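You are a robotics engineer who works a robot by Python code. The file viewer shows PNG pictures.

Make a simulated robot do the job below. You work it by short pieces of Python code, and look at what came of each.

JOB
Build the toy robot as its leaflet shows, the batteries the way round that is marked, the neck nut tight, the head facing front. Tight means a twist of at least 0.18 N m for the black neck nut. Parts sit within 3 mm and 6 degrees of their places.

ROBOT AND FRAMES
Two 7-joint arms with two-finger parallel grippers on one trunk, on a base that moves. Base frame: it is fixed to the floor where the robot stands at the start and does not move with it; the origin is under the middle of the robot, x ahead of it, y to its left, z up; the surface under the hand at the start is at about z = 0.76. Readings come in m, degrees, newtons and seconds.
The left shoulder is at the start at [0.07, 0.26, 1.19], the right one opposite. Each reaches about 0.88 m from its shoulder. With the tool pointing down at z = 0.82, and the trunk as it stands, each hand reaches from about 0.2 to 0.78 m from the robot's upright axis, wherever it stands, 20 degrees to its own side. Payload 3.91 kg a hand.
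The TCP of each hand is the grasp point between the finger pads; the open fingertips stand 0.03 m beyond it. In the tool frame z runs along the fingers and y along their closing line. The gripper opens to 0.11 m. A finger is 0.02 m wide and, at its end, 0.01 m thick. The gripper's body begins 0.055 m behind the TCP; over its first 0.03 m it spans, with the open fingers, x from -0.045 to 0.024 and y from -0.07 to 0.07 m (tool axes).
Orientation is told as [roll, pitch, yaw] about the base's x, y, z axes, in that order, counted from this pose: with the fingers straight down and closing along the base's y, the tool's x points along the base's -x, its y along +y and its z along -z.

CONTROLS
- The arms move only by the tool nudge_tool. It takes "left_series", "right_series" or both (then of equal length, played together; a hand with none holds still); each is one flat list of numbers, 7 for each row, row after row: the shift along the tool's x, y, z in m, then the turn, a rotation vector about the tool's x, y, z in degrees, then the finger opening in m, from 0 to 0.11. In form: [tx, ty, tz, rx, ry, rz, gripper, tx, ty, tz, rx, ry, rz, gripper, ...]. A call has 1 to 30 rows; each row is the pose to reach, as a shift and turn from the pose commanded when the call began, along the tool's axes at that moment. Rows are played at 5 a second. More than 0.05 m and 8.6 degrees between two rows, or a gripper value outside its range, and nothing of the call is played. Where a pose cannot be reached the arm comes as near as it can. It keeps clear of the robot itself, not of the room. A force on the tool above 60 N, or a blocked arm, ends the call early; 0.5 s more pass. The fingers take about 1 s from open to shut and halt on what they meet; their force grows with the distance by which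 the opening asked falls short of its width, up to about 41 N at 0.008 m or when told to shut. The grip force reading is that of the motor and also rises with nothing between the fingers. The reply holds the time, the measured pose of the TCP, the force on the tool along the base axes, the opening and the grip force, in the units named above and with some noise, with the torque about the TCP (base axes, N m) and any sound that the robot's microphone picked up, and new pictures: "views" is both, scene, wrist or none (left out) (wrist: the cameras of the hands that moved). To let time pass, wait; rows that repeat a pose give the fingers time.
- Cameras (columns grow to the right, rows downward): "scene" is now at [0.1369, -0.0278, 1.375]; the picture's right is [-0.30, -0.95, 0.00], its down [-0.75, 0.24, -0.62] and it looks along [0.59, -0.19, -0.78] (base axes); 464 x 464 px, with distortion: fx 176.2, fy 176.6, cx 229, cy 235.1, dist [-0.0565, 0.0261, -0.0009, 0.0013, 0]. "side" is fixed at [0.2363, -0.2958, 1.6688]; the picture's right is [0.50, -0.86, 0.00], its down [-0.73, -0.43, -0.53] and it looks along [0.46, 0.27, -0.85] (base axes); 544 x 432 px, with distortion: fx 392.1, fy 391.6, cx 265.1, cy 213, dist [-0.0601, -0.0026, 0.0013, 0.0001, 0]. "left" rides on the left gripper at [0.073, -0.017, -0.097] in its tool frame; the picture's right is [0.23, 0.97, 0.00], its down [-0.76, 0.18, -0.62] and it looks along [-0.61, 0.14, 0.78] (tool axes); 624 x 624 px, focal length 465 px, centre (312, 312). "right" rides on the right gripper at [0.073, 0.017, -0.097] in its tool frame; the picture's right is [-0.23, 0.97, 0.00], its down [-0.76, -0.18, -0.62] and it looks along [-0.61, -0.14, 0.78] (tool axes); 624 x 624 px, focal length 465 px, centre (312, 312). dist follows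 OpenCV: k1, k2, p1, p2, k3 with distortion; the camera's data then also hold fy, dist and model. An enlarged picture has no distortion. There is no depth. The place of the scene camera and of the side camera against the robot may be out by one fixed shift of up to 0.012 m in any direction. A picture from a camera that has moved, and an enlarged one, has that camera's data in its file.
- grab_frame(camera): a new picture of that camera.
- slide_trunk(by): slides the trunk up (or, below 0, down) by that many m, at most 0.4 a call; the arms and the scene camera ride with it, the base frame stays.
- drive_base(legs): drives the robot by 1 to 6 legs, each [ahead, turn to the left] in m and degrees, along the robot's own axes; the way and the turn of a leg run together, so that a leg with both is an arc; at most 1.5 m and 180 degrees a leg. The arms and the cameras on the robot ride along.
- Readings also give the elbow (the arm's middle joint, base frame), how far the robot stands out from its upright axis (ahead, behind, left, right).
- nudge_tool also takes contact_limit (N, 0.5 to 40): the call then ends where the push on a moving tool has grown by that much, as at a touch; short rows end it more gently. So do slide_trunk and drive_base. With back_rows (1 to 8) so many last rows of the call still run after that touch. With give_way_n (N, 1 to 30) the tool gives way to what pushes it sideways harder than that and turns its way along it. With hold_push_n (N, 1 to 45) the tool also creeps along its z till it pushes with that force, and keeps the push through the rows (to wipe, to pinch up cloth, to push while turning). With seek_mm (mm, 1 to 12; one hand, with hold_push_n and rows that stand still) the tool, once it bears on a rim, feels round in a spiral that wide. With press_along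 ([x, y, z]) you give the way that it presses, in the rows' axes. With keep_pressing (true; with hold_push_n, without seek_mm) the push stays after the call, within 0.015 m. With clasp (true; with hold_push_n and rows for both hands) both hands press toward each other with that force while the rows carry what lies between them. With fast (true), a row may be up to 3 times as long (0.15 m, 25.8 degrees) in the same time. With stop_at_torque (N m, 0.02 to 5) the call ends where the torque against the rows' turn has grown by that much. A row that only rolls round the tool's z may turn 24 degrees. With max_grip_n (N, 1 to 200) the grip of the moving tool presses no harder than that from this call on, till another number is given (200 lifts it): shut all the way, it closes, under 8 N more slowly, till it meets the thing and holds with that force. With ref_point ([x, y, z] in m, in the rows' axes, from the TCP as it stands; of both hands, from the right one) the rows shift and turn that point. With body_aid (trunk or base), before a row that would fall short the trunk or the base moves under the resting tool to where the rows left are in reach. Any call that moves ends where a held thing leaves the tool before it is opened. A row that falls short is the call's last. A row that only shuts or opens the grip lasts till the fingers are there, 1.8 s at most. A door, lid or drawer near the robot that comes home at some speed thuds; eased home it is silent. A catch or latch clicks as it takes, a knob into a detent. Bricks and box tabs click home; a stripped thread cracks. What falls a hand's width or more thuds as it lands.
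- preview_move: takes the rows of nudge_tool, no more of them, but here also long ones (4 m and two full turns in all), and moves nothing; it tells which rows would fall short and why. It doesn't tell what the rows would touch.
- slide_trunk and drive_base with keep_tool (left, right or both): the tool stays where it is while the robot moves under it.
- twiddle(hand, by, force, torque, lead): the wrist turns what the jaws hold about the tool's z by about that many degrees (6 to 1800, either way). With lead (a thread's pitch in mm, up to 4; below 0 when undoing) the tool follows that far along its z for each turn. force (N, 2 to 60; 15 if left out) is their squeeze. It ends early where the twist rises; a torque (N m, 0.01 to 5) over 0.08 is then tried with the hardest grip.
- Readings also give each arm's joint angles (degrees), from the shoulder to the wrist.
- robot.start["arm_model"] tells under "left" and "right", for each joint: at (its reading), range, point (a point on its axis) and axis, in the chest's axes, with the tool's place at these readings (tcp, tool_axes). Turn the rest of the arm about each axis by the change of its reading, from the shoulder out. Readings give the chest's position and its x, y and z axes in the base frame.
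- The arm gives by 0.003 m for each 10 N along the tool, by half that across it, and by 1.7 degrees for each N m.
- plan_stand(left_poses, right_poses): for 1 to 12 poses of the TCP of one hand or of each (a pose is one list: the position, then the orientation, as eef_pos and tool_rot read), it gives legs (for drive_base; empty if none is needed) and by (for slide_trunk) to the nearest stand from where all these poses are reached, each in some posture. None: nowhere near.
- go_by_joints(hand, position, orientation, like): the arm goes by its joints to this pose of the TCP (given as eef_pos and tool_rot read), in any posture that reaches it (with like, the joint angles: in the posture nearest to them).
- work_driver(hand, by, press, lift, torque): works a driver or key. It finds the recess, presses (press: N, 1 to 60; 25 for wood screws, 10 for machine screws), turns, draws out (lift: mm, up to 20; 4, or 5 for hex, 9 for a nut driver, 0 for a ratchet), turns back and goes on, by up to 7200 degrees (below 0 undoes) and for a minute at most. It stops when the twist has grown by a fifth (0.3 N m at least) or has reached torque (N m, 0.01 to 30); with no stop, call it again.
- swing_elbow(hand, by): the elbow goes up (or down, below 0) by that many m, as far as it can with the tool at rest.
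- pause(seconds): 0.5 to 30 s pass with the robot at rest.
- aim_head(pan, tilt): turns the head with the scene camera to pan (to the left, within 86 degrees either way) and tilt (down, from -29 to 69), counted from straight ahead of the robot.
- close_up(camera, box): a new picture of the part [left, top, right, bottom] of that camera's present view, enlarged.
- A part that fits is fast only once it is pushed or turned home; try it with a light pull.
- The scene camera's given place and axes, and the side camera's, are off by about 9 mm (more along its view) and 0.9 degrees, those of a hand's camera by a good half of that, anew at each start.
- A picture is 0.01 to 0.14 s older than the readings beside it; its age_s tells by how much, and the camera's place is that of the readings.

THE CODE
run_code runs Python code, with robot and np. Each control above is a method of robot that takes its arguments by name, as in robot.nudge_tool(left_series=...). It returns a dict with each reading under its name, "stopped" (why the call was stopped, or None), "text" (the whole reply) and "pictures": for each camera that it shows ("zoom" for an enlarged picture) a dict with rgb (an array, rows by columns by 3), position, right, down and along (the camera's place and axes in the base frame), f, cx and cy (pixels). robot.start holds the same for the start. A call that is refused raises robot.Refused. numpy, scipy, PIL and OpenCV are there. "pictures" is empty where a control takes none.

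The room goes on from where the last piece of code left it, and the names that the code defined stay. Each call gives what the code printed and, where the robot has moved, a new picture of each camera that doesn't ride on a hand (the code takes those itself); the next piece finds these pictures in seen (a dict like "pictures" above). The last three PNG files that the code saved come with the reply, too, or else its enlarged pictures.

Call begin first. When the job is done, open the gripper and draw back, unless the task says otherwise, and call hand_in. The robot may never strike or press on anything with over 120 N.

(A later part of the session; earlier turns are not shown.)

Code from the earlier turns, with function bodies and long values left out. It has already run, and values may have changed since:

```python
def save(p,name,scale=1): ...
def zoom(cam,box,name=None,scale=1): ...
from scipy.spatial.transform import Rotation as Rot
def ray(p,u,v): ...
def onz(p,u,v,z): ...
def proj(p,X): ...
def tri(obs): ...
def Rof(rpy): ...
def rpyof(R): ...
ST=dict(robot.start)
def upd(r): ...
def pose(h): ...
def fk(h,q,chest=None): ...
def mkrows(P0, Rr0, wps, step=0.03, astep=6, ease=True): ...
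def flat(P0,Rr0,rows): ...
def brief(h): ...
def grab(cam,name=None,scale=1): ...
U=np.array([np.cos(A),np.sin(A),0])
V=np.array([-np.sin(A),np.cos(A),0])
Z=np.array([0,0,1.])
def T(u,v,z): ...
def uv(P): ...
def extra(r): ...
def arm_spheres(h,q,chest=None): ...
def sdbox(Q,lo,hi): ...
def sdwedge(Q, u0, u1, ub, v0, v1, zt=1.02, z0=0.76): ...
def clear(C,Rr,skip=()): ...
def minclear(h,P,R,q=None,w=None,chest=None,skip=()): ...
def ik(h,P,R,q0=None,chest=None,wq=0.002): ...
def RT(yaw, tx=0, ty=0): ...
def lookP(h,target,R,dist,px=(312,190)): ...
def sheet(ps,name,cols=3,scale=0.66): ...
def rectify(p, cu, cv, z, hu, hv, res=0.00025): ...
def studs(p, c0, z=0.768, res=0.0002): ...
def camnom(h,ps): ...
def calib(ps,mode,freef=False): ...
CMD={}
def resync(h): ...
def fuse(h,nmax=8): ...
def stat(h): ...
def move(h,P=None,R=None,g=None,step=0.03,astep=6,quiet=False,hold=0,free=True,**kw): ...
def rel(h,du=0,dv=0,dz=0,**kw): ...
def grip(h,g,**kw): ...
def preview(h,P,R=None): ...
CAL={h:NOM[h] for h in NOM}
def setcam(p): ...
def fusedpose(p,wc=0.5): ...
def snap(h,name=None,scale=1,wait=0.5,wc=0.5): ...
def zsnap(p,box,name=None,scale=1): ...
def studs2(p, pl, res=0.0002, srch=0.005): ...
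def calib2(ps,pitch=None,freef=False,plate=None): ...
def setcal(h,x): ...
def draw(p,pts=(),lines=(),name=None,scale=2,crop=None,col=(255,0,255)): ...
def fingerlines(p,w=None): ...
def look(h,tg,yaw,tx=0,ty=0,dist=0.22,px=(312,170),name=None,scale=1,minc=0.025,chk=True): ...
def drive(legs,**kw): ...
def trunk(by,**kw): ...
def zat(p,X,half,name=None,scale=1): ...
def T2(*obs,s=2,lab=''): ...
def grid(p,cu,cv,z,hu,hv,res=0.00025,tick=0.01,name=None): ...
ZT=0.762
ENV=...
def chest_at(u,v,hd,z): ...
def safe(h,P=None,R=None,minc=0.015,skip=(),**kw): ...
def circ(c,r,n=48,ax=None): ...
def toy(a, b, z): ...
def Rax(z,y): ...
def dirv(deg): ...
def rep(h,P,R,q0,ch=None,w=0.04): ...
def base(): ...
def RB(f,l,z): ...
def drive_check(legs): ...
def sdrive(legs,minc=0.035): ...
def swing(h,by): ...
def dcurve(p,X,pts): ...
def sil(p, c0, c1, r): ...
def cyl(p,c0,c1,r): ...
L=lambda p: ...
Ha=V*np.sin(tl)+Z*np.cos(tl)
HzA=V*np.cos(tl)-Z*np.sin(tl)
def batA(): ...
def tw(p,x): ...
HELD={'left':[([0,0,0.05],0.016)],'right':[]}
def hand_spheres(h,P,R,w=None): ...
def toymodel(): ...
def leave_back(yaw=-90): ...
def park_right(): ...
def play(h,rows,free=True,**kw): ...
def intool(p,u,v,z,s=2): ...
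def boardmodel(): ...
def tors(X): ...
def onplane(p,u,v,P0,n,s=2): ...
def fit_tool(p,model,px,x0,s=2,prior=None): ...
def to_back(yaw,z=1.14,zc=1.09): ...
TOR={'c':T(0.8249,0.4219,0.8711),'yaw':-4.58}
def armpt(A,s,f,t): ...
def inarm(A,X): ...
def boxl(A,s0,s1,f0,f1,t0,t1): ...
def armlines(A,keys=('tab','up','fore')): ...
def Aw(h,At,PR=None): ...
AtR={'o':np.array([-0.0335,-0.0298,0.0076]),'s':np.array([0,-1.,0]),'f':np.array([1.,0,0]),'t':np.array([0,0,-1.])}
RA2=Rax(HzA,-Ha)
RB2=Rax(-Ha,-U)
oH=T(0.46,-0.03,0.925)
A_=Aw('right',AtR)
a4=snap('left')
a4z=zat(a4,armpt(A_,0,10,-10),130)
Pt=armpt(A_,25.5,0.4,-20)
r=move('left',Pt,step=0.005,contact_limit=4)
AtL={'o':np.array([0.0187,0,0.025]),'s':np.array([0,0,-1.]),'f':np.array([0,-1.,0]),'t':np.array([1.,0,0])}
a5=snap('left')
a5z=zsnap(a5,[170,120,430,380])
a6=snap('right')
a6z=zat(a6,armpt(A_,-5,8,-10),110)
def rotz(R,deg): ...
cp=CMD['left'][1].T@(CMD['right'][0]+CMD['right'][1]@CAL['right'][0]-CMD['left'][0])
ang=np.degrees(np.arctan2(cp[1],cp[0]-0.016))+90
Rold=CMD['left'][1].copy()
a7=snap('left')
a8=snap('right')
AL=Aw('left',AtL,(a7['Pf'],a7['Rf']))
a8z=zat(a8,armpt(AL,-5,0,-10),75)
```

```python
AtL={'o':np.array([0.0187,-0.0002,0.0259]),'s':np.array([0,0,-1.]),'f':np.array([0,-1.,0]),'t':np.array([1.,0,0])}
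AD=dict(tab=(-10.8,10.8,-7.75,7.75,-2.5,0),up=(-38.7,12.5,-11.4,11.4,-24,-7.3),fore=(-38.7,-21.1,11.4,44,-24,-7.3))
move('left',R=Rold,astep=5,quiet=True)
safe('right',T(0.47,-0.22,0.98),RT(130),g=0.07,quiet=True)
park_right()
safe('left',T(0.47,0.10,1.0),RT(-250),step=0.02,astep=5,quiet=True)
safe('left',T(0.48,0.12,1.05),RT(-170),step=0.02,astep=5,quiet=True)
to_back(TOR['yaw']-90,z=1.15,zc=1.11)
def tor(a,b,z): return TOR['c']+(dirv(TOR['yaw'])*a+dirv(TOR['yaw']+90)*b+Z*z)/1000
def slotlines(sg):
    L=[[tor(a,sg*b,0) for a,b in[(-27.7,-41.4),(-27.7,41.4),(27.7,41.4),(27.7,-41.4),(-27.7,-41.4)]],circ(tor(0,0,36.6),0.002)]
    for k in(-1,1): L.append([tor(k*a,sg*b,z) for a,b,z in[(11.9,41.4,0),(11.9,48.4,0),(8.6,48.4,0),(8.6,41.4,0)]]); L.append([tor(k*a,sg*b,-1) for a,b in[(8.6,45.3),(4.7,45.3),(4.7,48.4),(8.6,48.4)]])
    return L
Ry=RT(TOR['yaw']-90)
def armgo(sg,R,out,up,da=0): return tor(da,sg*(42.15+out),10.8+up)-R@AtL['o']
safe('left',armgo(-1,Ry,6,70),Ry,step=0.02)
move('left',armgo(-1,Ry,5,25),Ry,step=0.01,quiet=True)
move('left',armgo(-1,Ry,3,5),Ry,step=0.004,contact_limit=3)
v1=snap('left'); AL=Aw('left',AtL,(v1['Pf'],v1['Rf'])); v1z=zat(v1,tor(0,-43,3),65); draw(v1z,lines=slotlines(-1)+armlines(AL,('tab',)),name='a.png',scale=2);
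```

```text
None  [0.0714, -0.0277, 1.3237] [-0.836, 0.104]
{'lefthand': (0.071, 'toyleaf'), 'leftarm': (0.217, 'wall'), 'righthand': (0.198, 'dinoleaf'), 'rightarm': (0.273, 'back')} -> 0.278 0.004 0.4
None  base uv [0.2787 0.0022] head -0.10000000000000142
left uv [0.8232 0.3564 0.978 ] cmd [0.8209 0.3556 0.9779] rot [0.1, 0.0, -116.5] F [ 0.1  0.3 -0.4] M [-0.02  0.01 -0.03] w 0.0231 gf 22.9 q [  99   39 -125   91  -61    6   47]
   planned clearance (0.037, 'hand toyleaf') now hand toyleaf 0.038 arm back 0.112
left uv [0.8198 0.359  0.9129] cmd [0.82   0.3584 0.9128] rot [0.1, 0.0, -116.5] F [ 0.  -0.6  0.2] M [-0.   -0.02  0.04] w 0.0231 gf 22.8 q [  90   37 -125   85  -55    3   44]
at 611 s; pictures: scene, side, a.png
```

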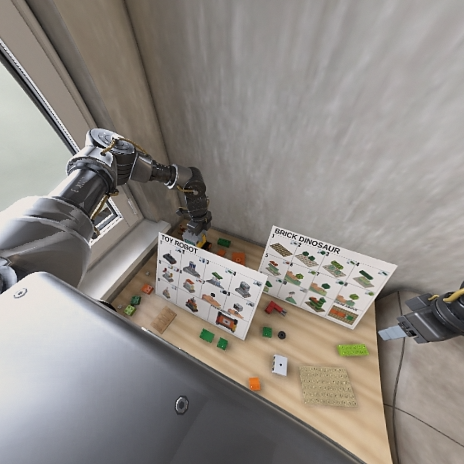

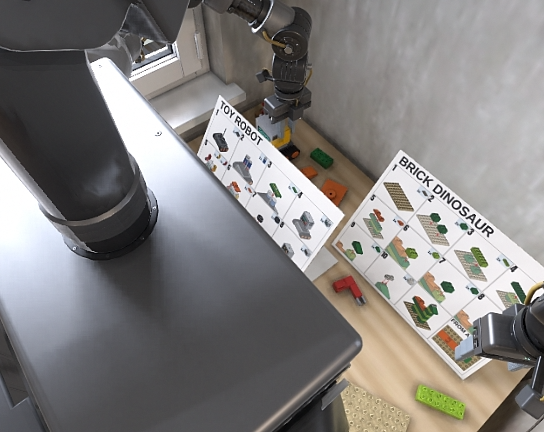

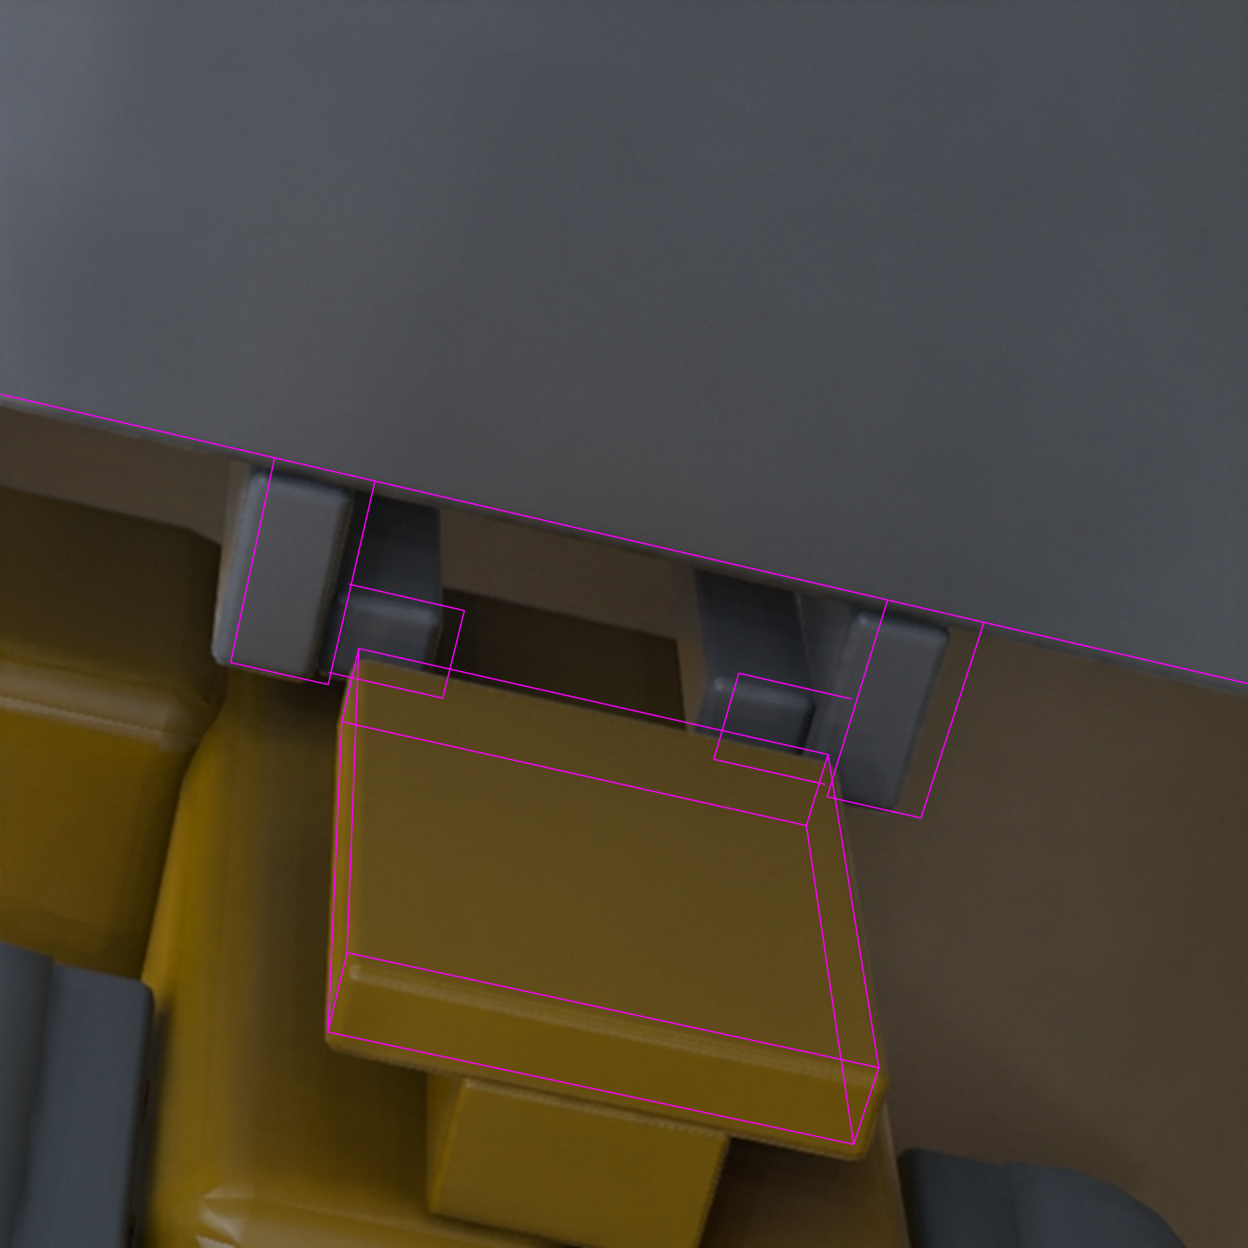

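```python
def intor(X): d=X-TOR['c']; return np.array([d@dirv(TOR['yaw']),d@dirv(TOR['yaw']+90),d[2]])*1000
def torv(a,b,z): return (dirv(TOR['yaw'])*a+dirv(TOR['yaw']+90)*b+Z*z)/1000
cur=intor(AL['o']); print(cur)
d=np.array([-0.92,-42.3,10.8+1.5])-cur; print(d)
move('left',CMD['left'][0]+torv(d[0],d[1],0),step=0.001,quiet=True)
move('left',CMD['left'][0]+torv(0,0,d[2]),step=0.001,contact_limit=3)
v2=snap('left'); AL=Aw('left',AtL,(v2['Pf'],v2['Rf'])); v2z=zat(v2,tor(0,-43,3),55); draw(v2z,name='a.png',scale=2); print(intor(AL['o']))
```

```text
[ -0.5466 -44.864   16.016 ]
[-0.3734  2.564  -3.716 ]
left uv [0.8206 0.3619 0.9093] cmd [0.8199 0.3612 0.909 ] rot [-0.1, 0.2, -116.5] F [ 0.1 -0.2 -0.6] M [-0.01  0.01 -0.03] w 0.0231 gf 23.0 q [  89   37 -126   84  -55    3   43]
[ -0.1635 -42.017   12.2481]
at 613 s; pictures: scene, side, a.png
```

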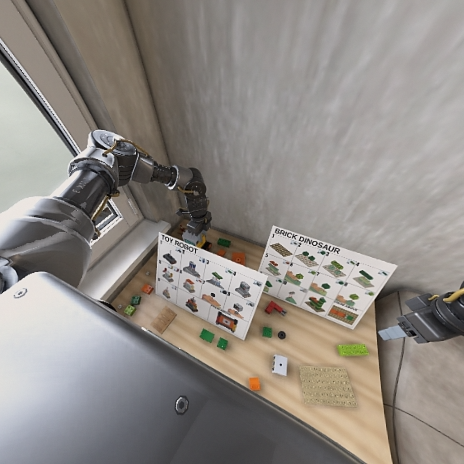

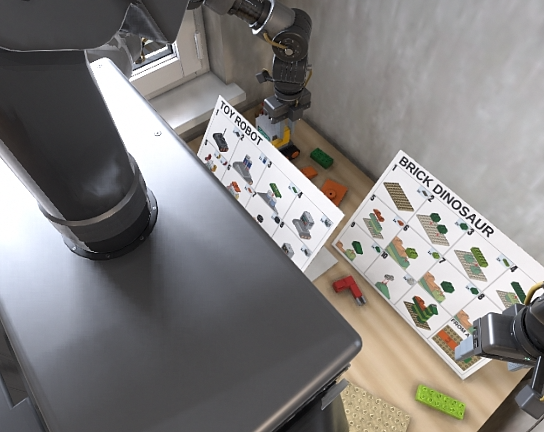

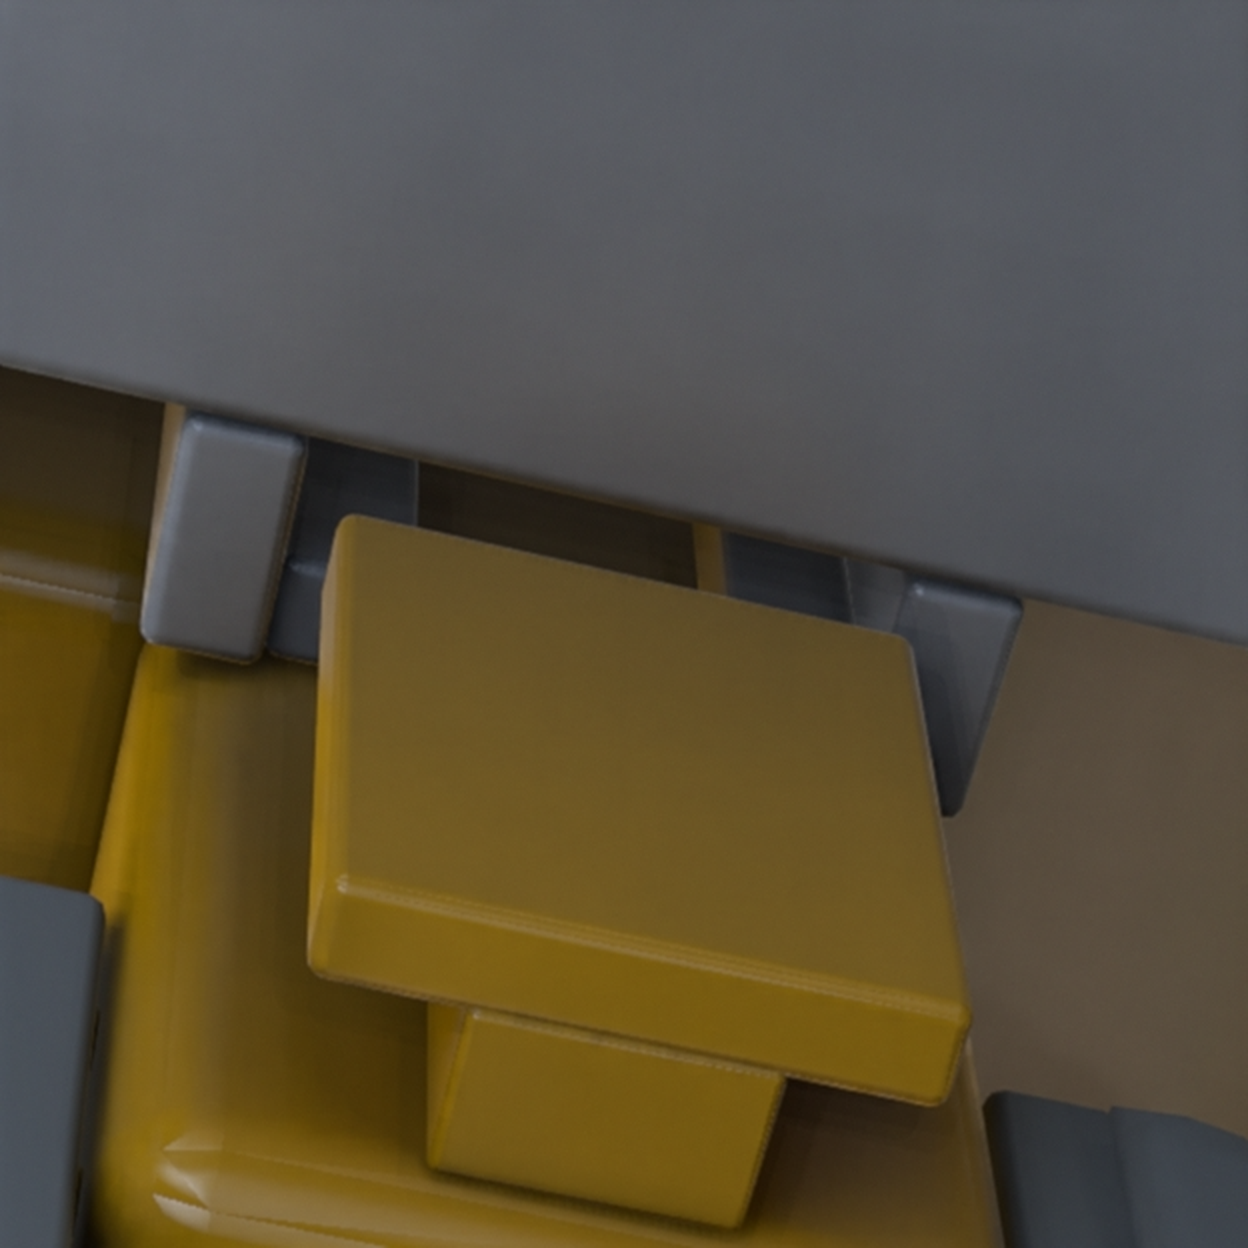

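```python
def slot_err(pz,rails,tab,ht,sg):
    z0=TOR['c'][2]
    r_=np.array([intor(onz(pz,a/2,b/2,z0)) for a,b in rails]); t_=np.array([intor(onz(pz,a/2,b/2,z0+ht/1000)) for a,b in tab])
    print('rails',r_.round(2),'\ntab',t_.round(2)); da=t_[:,0].mean()-r_[:,0].mean(); gap=sg*(t_[:,1].mean()-r_[:,1].mean())
    print('off a',round(da,2),'gap to wall',round(gap,2)); return da,gap
da,gap=slot_err(v2z,[(308,438),(908,574)],[(340,512),(910,637)],1.45,-1)
move('left',CMD['left'][0]+torv(-da,-(0.7-gap),0),step=0.001,quiet=True)
r=rel('left',dz=-0.008,step=0.0007,contact_limit=3)
v3=snap('left'); v3z=zat(v3,tor(0,-43,3),55,'a.png',1.5)
```

```text
rails [[ -9.22 -41.1    0.  ]
 [  7.6  -41.06   0.  ]] 
tab [[ -8.03 -42.33   1.45]
 [  7.89 -42.21   1.45]]
off a 0.74 gap to wall 1.19
left uv [0.8189 0.3619 0.9009] cmd [0.8192 0.3617 0.9011] rot [-0.1, 0.2, -116.6] F [ 0.4 -2.6  0.7] M [-0.04 -0.05 -0.02] w 0.0231 gf 22.9 q [  88   37 -126   83  -54    3   43]
at 617 s; pictures: scene, side, a.png
```

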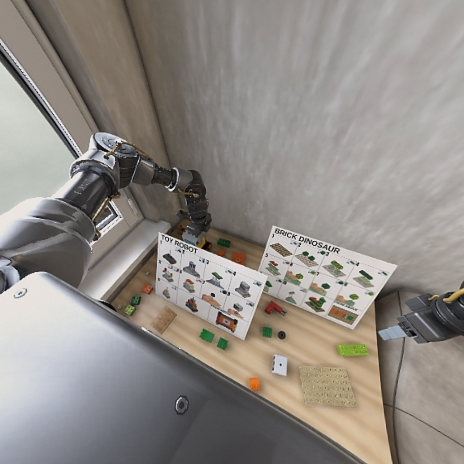

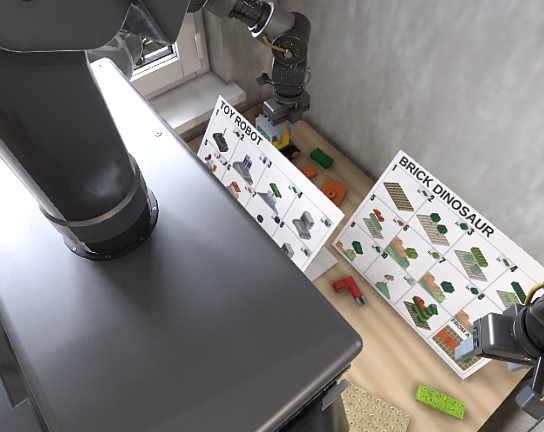

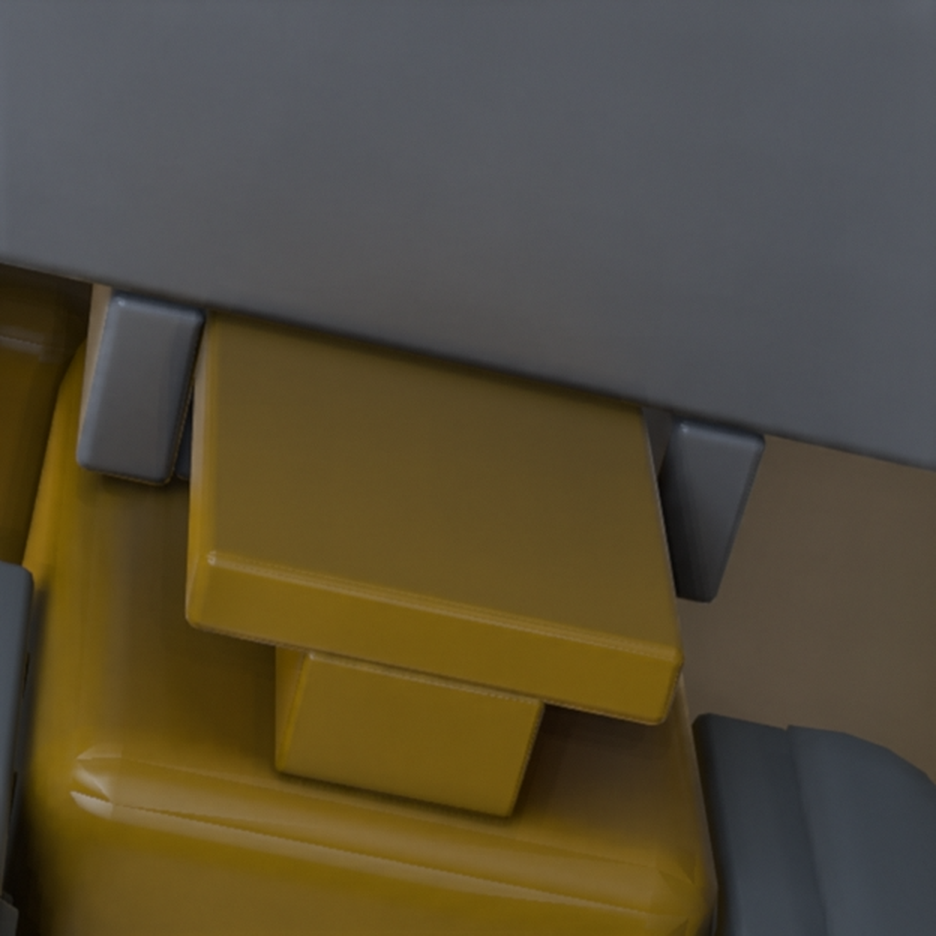

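```python
move('left',CMD['left'][0]+torv(0.15,-0.4,0),hold=2)
r=rel('left',dz=-0.020,step=0.001,contact_limit=5)
v4=snap('left'); v4z=zat(v4,tor(0,-45,0),70,'a.png',1.5); print(intor(Aw('left',AtL,(v4['Pf'],v4['Rf']))['o']))
```

```text
left uv [0.8189 0.3619 0.9007] cmd [0.8192 0.3614 0.901 ] rot [-0.1, 0.2, -116.6] F [ 0.6 -2.5  0.2] M [-0.05 -0.01 -0.04] w 0.0231 gf 22.4 q [  88   37 -126   83  -54    3   43]
left uv [0.8194 0.3611 0.8818] cmd [0.8192 0.3614 0.8811] rot [-0.1, 0.4, -116.5] F [-0.8  0.   2.1] M [ 0.07 -0.01  0.  ] w 0.0231 gf 22.7 q [  86   36 -126   81  -52    2   42]
[ -0.9718 -42.252  -14.8671]
at 623 s; pictures: scene, side, a.png
```

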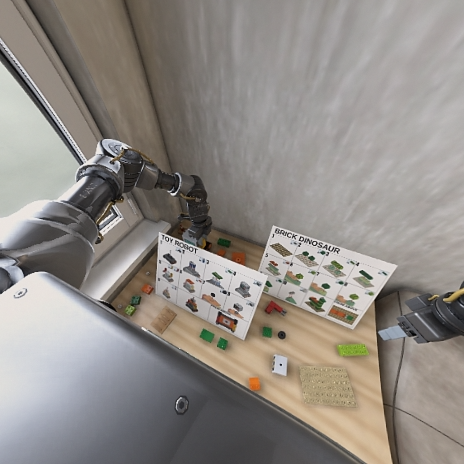

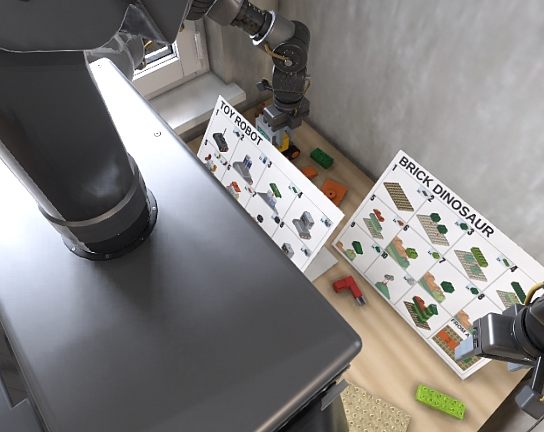

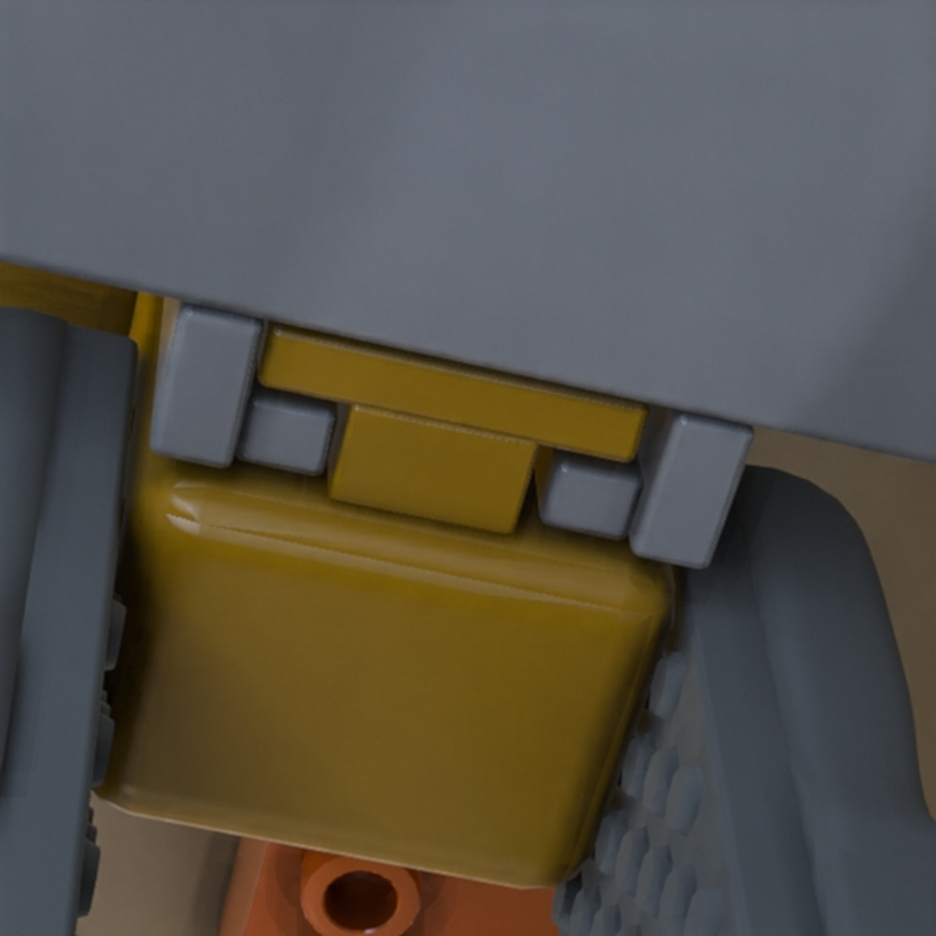

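```python
draw(v4z,lines=slotlines(-1)+armlines(Aw('left',AtL,(v4['Pf'],v4['Rf'])),('tab','up')),name='a.png',scale=1.7)
upd(robot.pause(seconds=1)); print(stat('left'))
r=rel('left',dz=-0.003,step=0.0005,contact_limit=5)
upd(robot.pause(seconds=1)); print(stat('left'))
v5=snap('left'); v5z=zat(v5,tor(0,-45,0),70); draw(v5z,lines=slotlines(-1)+armlines(Aw('left',AtL,(v5['Pf'],v5['Rf'])),('tab','up')),name='b.png',scale=1.7);
```

```text
left uv [0.8194 0.361  0.8817] cmd [0.8192 0.3614 0.8811] rot [-0.1, 0.5, -116.5] F [-0.1 -0.4  3.1] M [0.03 0.   0.01] w 0.0231 gf 23.2 q [  86   36 -126   81  -52    2   42]
  >> stopped in row 4 (left hand): the force on the tool changed by as much as was asked; the commanded pose now lies on the row's line, as far along as the tool got
left uv [0.8194 0.3611 0.8818] cmd [0.8192 0.3614 0.8818] rot [-0.1, 0.4, -116.5] F [-0.1 -0.4  0.6] M [ 0.02 -0.05 -0.01] w 0.0231 gf 23.1 q [  86   36 -125   81  -53    2   42]
left uv [0.8194 0.3611 0.8818] cmd [0.8192 0.3614 0.8818] rot [-0.2, 0.4, -116.5] F [0.9 0.2 0. ] M [-0.03 -0.01  0.02] w 0.0231 gf 22.8 q [  86   36 -125   81  -53    2   42]
at 626 s; pictures: scene, side, a.png, b.png
```

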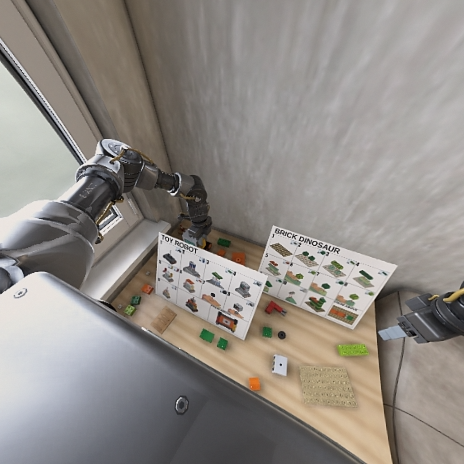

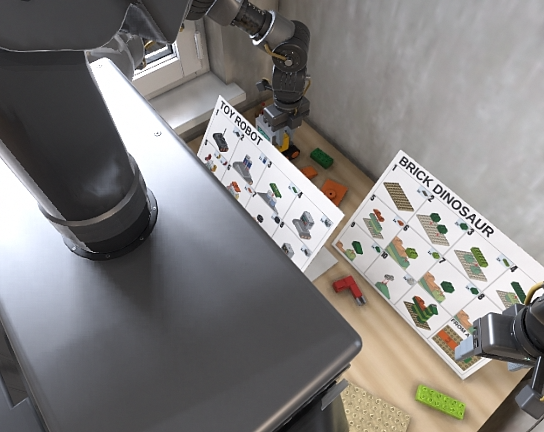

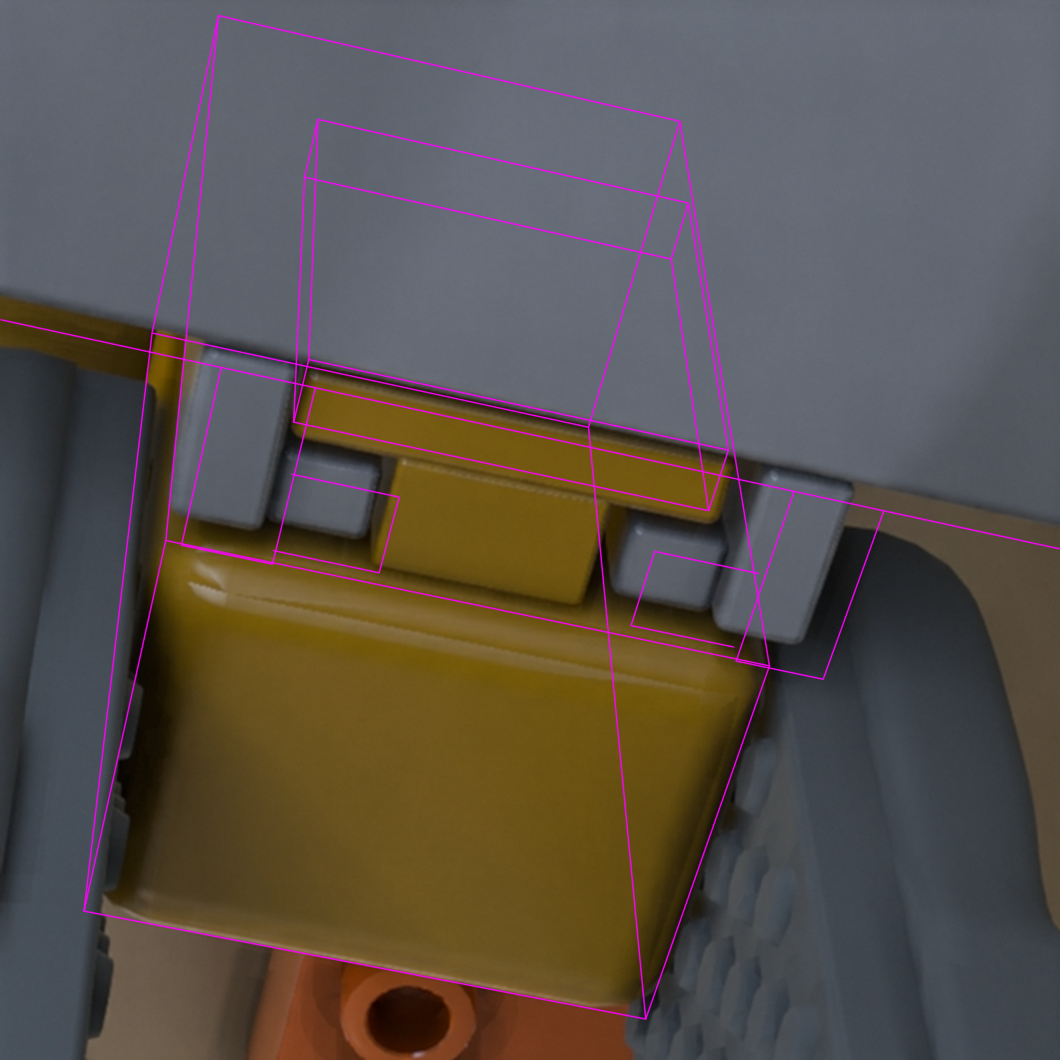

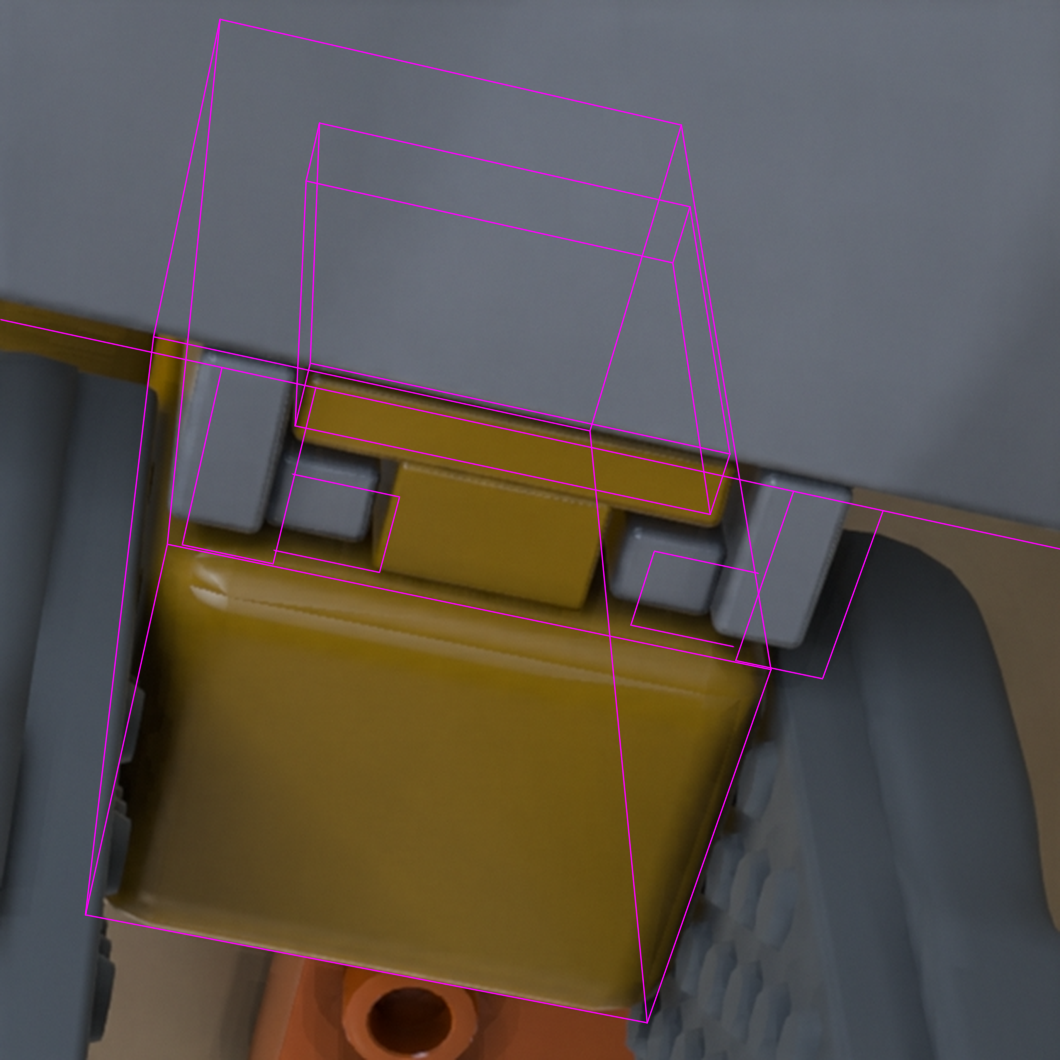

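```python
grip('left',0.035); HELD['left']=[]
rel('left',dz=0.075,step=0.01,quiet=True)
v6=snap('left'); v6z=zat(v6,tor(-10,-30,-5),130); draw(v6z,lines=slotlines(-1)[:2],name='a.png',scale=1.5)
leave_back()
sdrive([[-0.16,0]])
safe('left',RB(0.37,0.20,1.06),RT(-80),quiet=True)
trunk(-0.05)
upd(robot.aim_head(pan=-5,tilt=52))
safe('right',T(0.62,-0.10,1.0),RT(60),g=0.07,quiet=True)
safe('right',T(0.675,-0.065,0.875),RT(70),quiet=True); r1=snap('right'); r1z=zat(r1,T(0.695,-0.025,0.775),140,'b.png',2)
print(stat('right'))
```

```text
left uv [0.8196 0.3611 0.8816] cmd [0.8192 0.3614 0.8818] rot [-0.2, 0.4, -116.5] F [-0.1  0.6 -0.4] M [-0.01 -0.04  0.  ] w 0.0348 gf 0.0 q [  86   36 -125   81  -53    2   42]
{'lefthand': (0.085, 'toyleaf'), 'leftarm': (0.188, 'wall'), 'righthand': (0.215, 'dinoleaf'), 'rightarm': (0.293, 'back')} -> 0.118 0.002 -0.1
None  base uv [0.1133 0.0019] head 0.3999999999999986
None  [0.1076, -0.0415, 1.2807] [-0.791, 0.149]
right uv [ 0.6751 -0.064   0.8748] cmd [ 0.6753 -0.0648  0.8742] rot [-0.2, 0.1, 48.2] F [0.2 0.9 0.7] M [-0.02  0.01  0.04] w 0.0699 gf 0.0 q [  90    1 -124   74  -57    9   95]
at 643 s; pictures: scene, side, a.png, b.png
```

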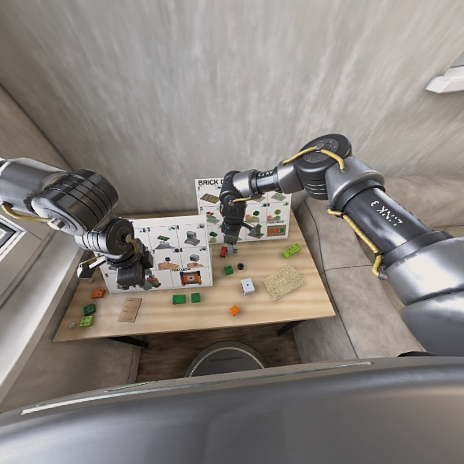

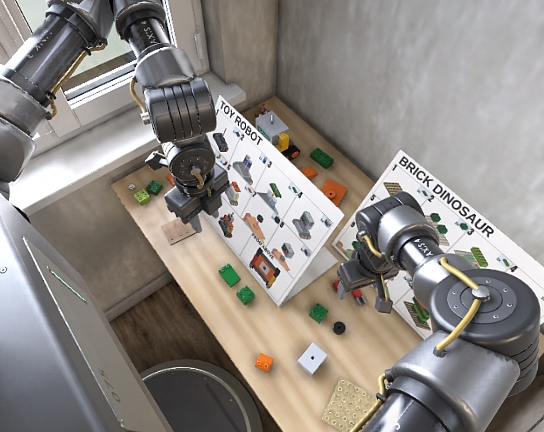

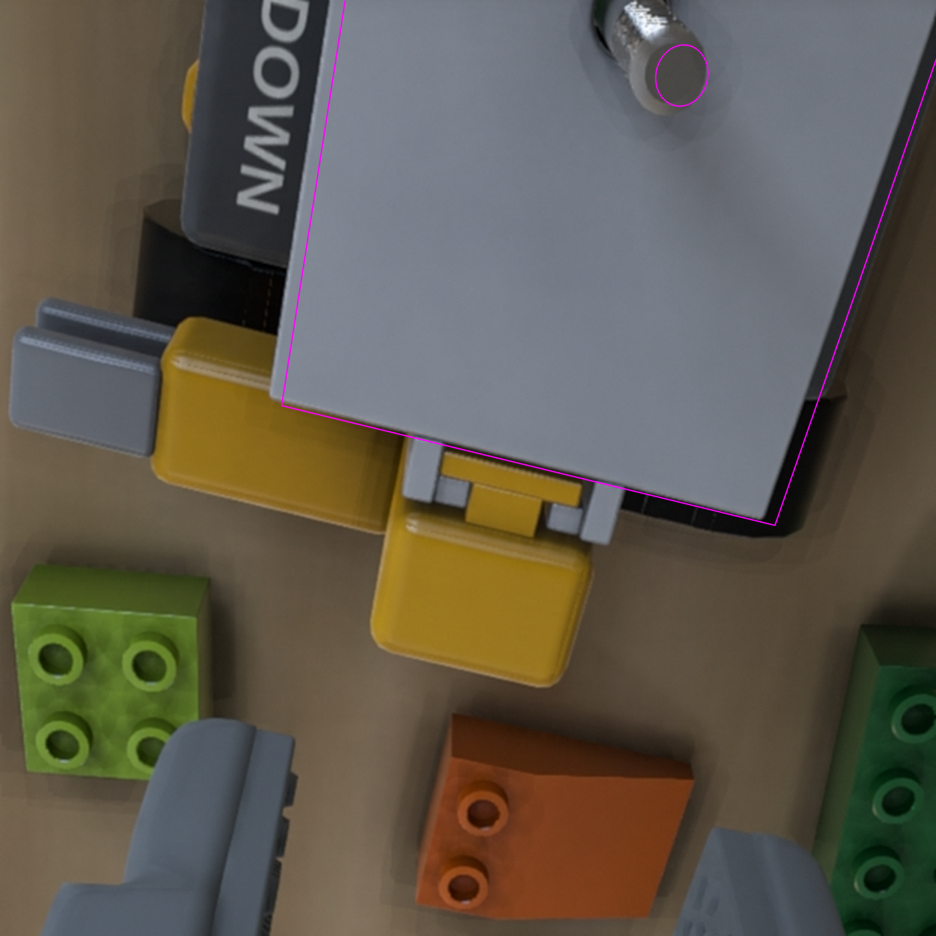

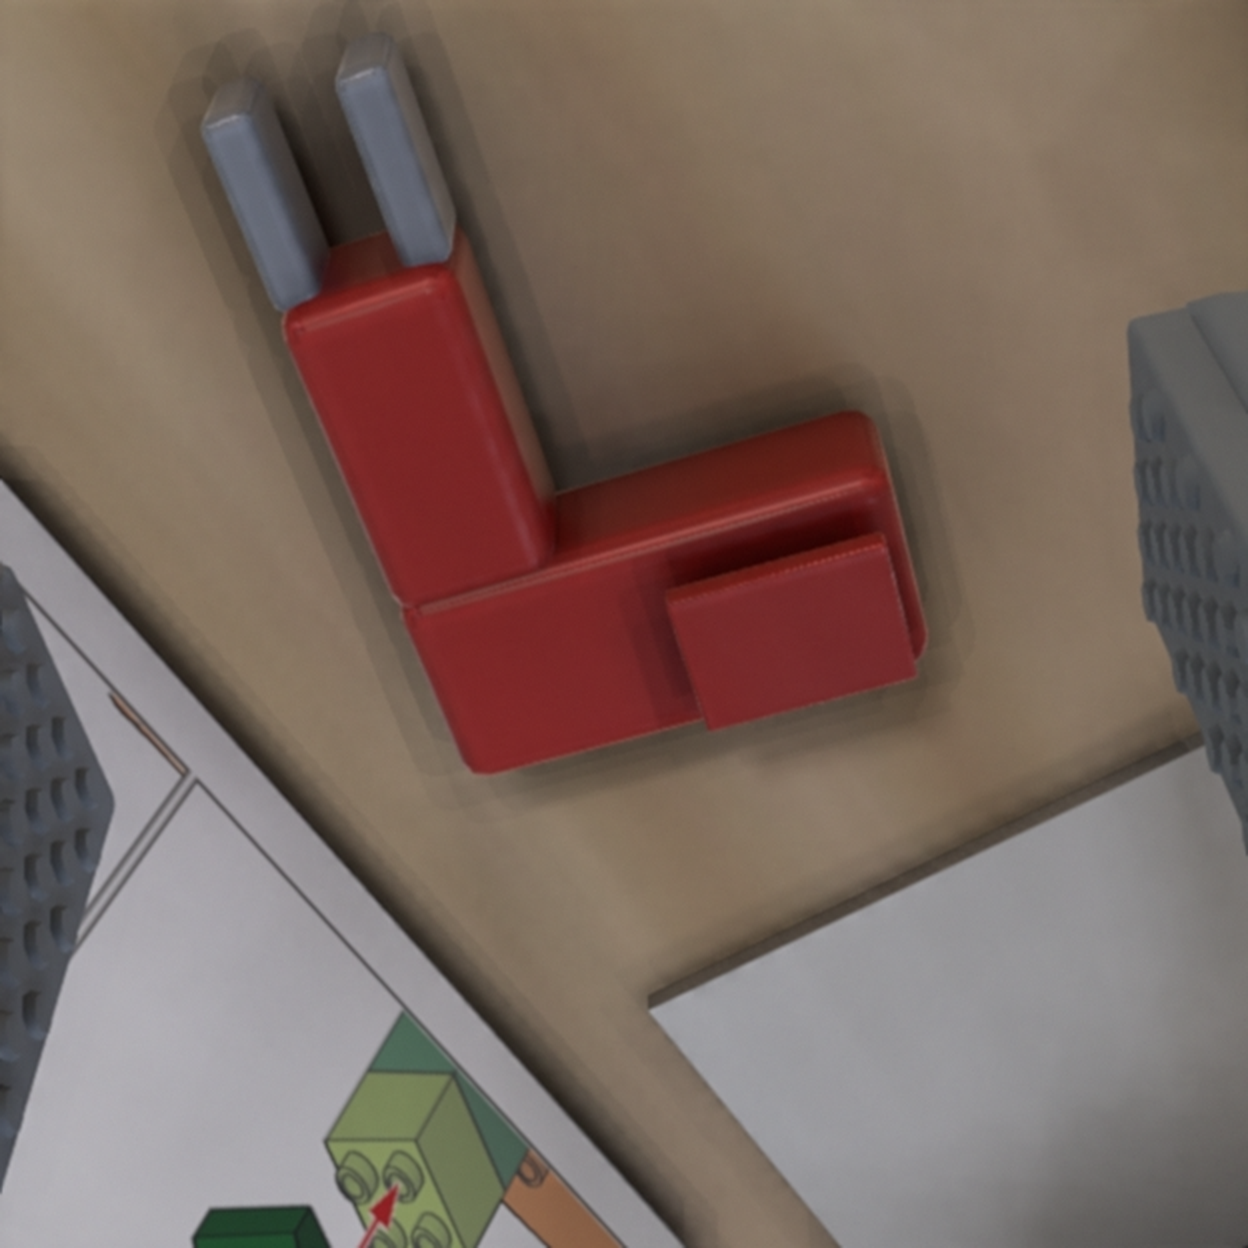

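```python
cs=[onz(r1z,a/2,b/2,0.7851) for a,b in[(884,543),(669,602),(710,730),(918,675)]]
SF,EF,EB,SB=cs; s_=(SF+SB-EF-EB)/2; f_=(SF+EF-SB-EB)/2; print(np.linalg.norm(s_),np.degrees(np.arctan2(s_@V,s_@U)),np.linalg.norm(f_),np.degrees(np.arctan2(f_@V,f_@U)),uv(SF+EF+EB+SB)/4)
l1,l2=onz(r1z,290/2,345/2,0.777),onz(r1z,465/2,765/2,0.777); d=l1-l2; fa=np.degrees(np.arctan2(d@V,d@U)); print(fa)
fa=(fa*2+np.degrees(np.arctan2(s_@V,s_@U))%360+90-360)/3; print(fa)
RAa={'o':(SF+EF+EB+SB)/4,'s':dirv(fa-90),'f':dirv(fa),'t':Z}
draw(r1z,lines=armlines(RAa),name='a.png',scale=1.6)
Pg=armpt(RAa,-29.85,33.5,0); Pg[2]=0.7927; Rg=RT(fa+180)
print(uv(Pg),rep('right',Pg,Rg,ST['right_joint angles'],None,0.03),clear(*hand_spheres('right',Pg,Rg,0.03)), uv(onz(r1z,1/2,480/2,0.763)),uv(onz(r1z,680/2,1245/2,0.763)),uv(onz(r1z,650/2,1005/2,0.763)))
```

```text
0.021568092416132407 164.61202790264062 0.015607238946087182 -105.28941282345188 [ 0.6787 -0.0194  0.7851]
-105.48097295923633
-105.44997267194401
[ 0.6985 -0.0596  0.7927] r e0.0 [  80   -6 -132   53  -50   15   84] hand table 0.001 arm toyleaf 0.033 {'table': 0.001, 'back': 0.204, 'wall': 0.603, 'handle': 0.734, 'sill': 0.553, 'toyleaf': 0.023, 'dinoleaf': 0.01} [ 0.7448 -0.0699  0.763 ] [0.7453 0.0707 0.763 ] [0.7254 0.0302 0.763 ]
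at 643 s; pictures: a.png
```

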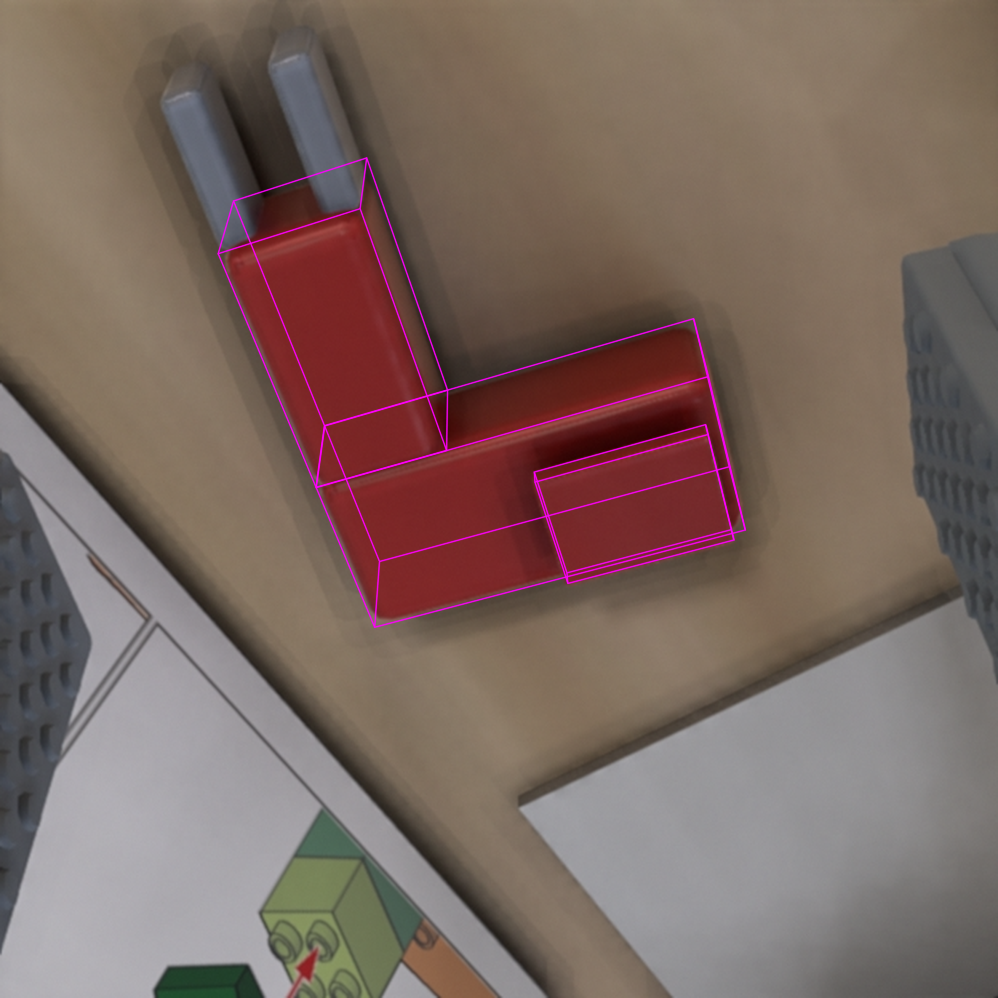

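```python
ENV['dinoleaf']=lambda Q:sdwedge(Q,0.744,0.92,0.936,-0.36,0.076,1.025,ZT)
ENV['toyleaf']=lambda Q:sdwedge(Q,0.534,0.712,0.728,0.029,0.456,1.025,ZT)
safe('right',Pg+Z*0.06,Rg,g=0.030,step=0.01,quiet=True)
r=move('right',Pg,step=0.004,contact_limit=4); assert not r['stopped']
grip('right',0.0,max_grip_n=22); assert 0.015<ST['right_grip_width']<0.021
rel('right',dz=0.015,step=0.004,quiet=True); rel('right',du=-0.02,dv=-0.015,dz=0.05,step=0.01,quiet=True); rel('right',du=-0.08,dv=-0.04,dz=0.07,step=0.015)
# in the right tool: x = f, z = -t, y = +s
AtR={'o':np.array([-0.0335,0.02985,0.0076]),'s':np.array([0,1.,0]),'f':np.array([1.,0,0]),'t':np.array([0,0,-1.])}
p=snap('right'); draw(p,lines=armlines(Aw('right',AtR,(p['Pf'],p['Rf']))),name='a.png',scale=3,crop=(160,110,500,440))
RA3=Rax(HzA,Ha)
print(rep('right',oH-RA3@AtR['o'],RA3,[70,41,-107,114,-17,0,149]))
```

```text
right uv [ 0.6991 -0.0584  0.7928] cmd [ 0.6986 -0.0594  0.7927] rot [-0.1, -0.1, 52.6] F [ 0.1  0.5 -0.5] M [-0.01 -0.04  0.02] w 0.0298 gf 0.0 q [  78   -5 -128   51  -54   12   80]
right uv [ 0.6993 -0.0581  0.7925] cmd [ 0.6986 -0.0594  0.7927] rot [-0.1, -0.1, 52.6] F [ 0.8 -0.3  0.7] M [ 0.01 -0.03  0.01] w 0.0173 gf 18.8 q [  78   -5 -128   51  -54   12   80]
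right uv [ 0.5987 -0.1145  0.9282] cmd [ 0.5986 -0.1144  0.928 ] rot [0.0, -0.1, 52.6] F [-0.1 -0.5 -0.3] M [-0.02  0.   -0.02] w 0.0173 gf 18.7 q [  95   14 -116  103  -65   -1  103]
r e0.0 [  62   44 -110  129  -12  -17  142] hand table 0.102 arm table 0.204
at 654 s; pictures: scene, side, a.png
```

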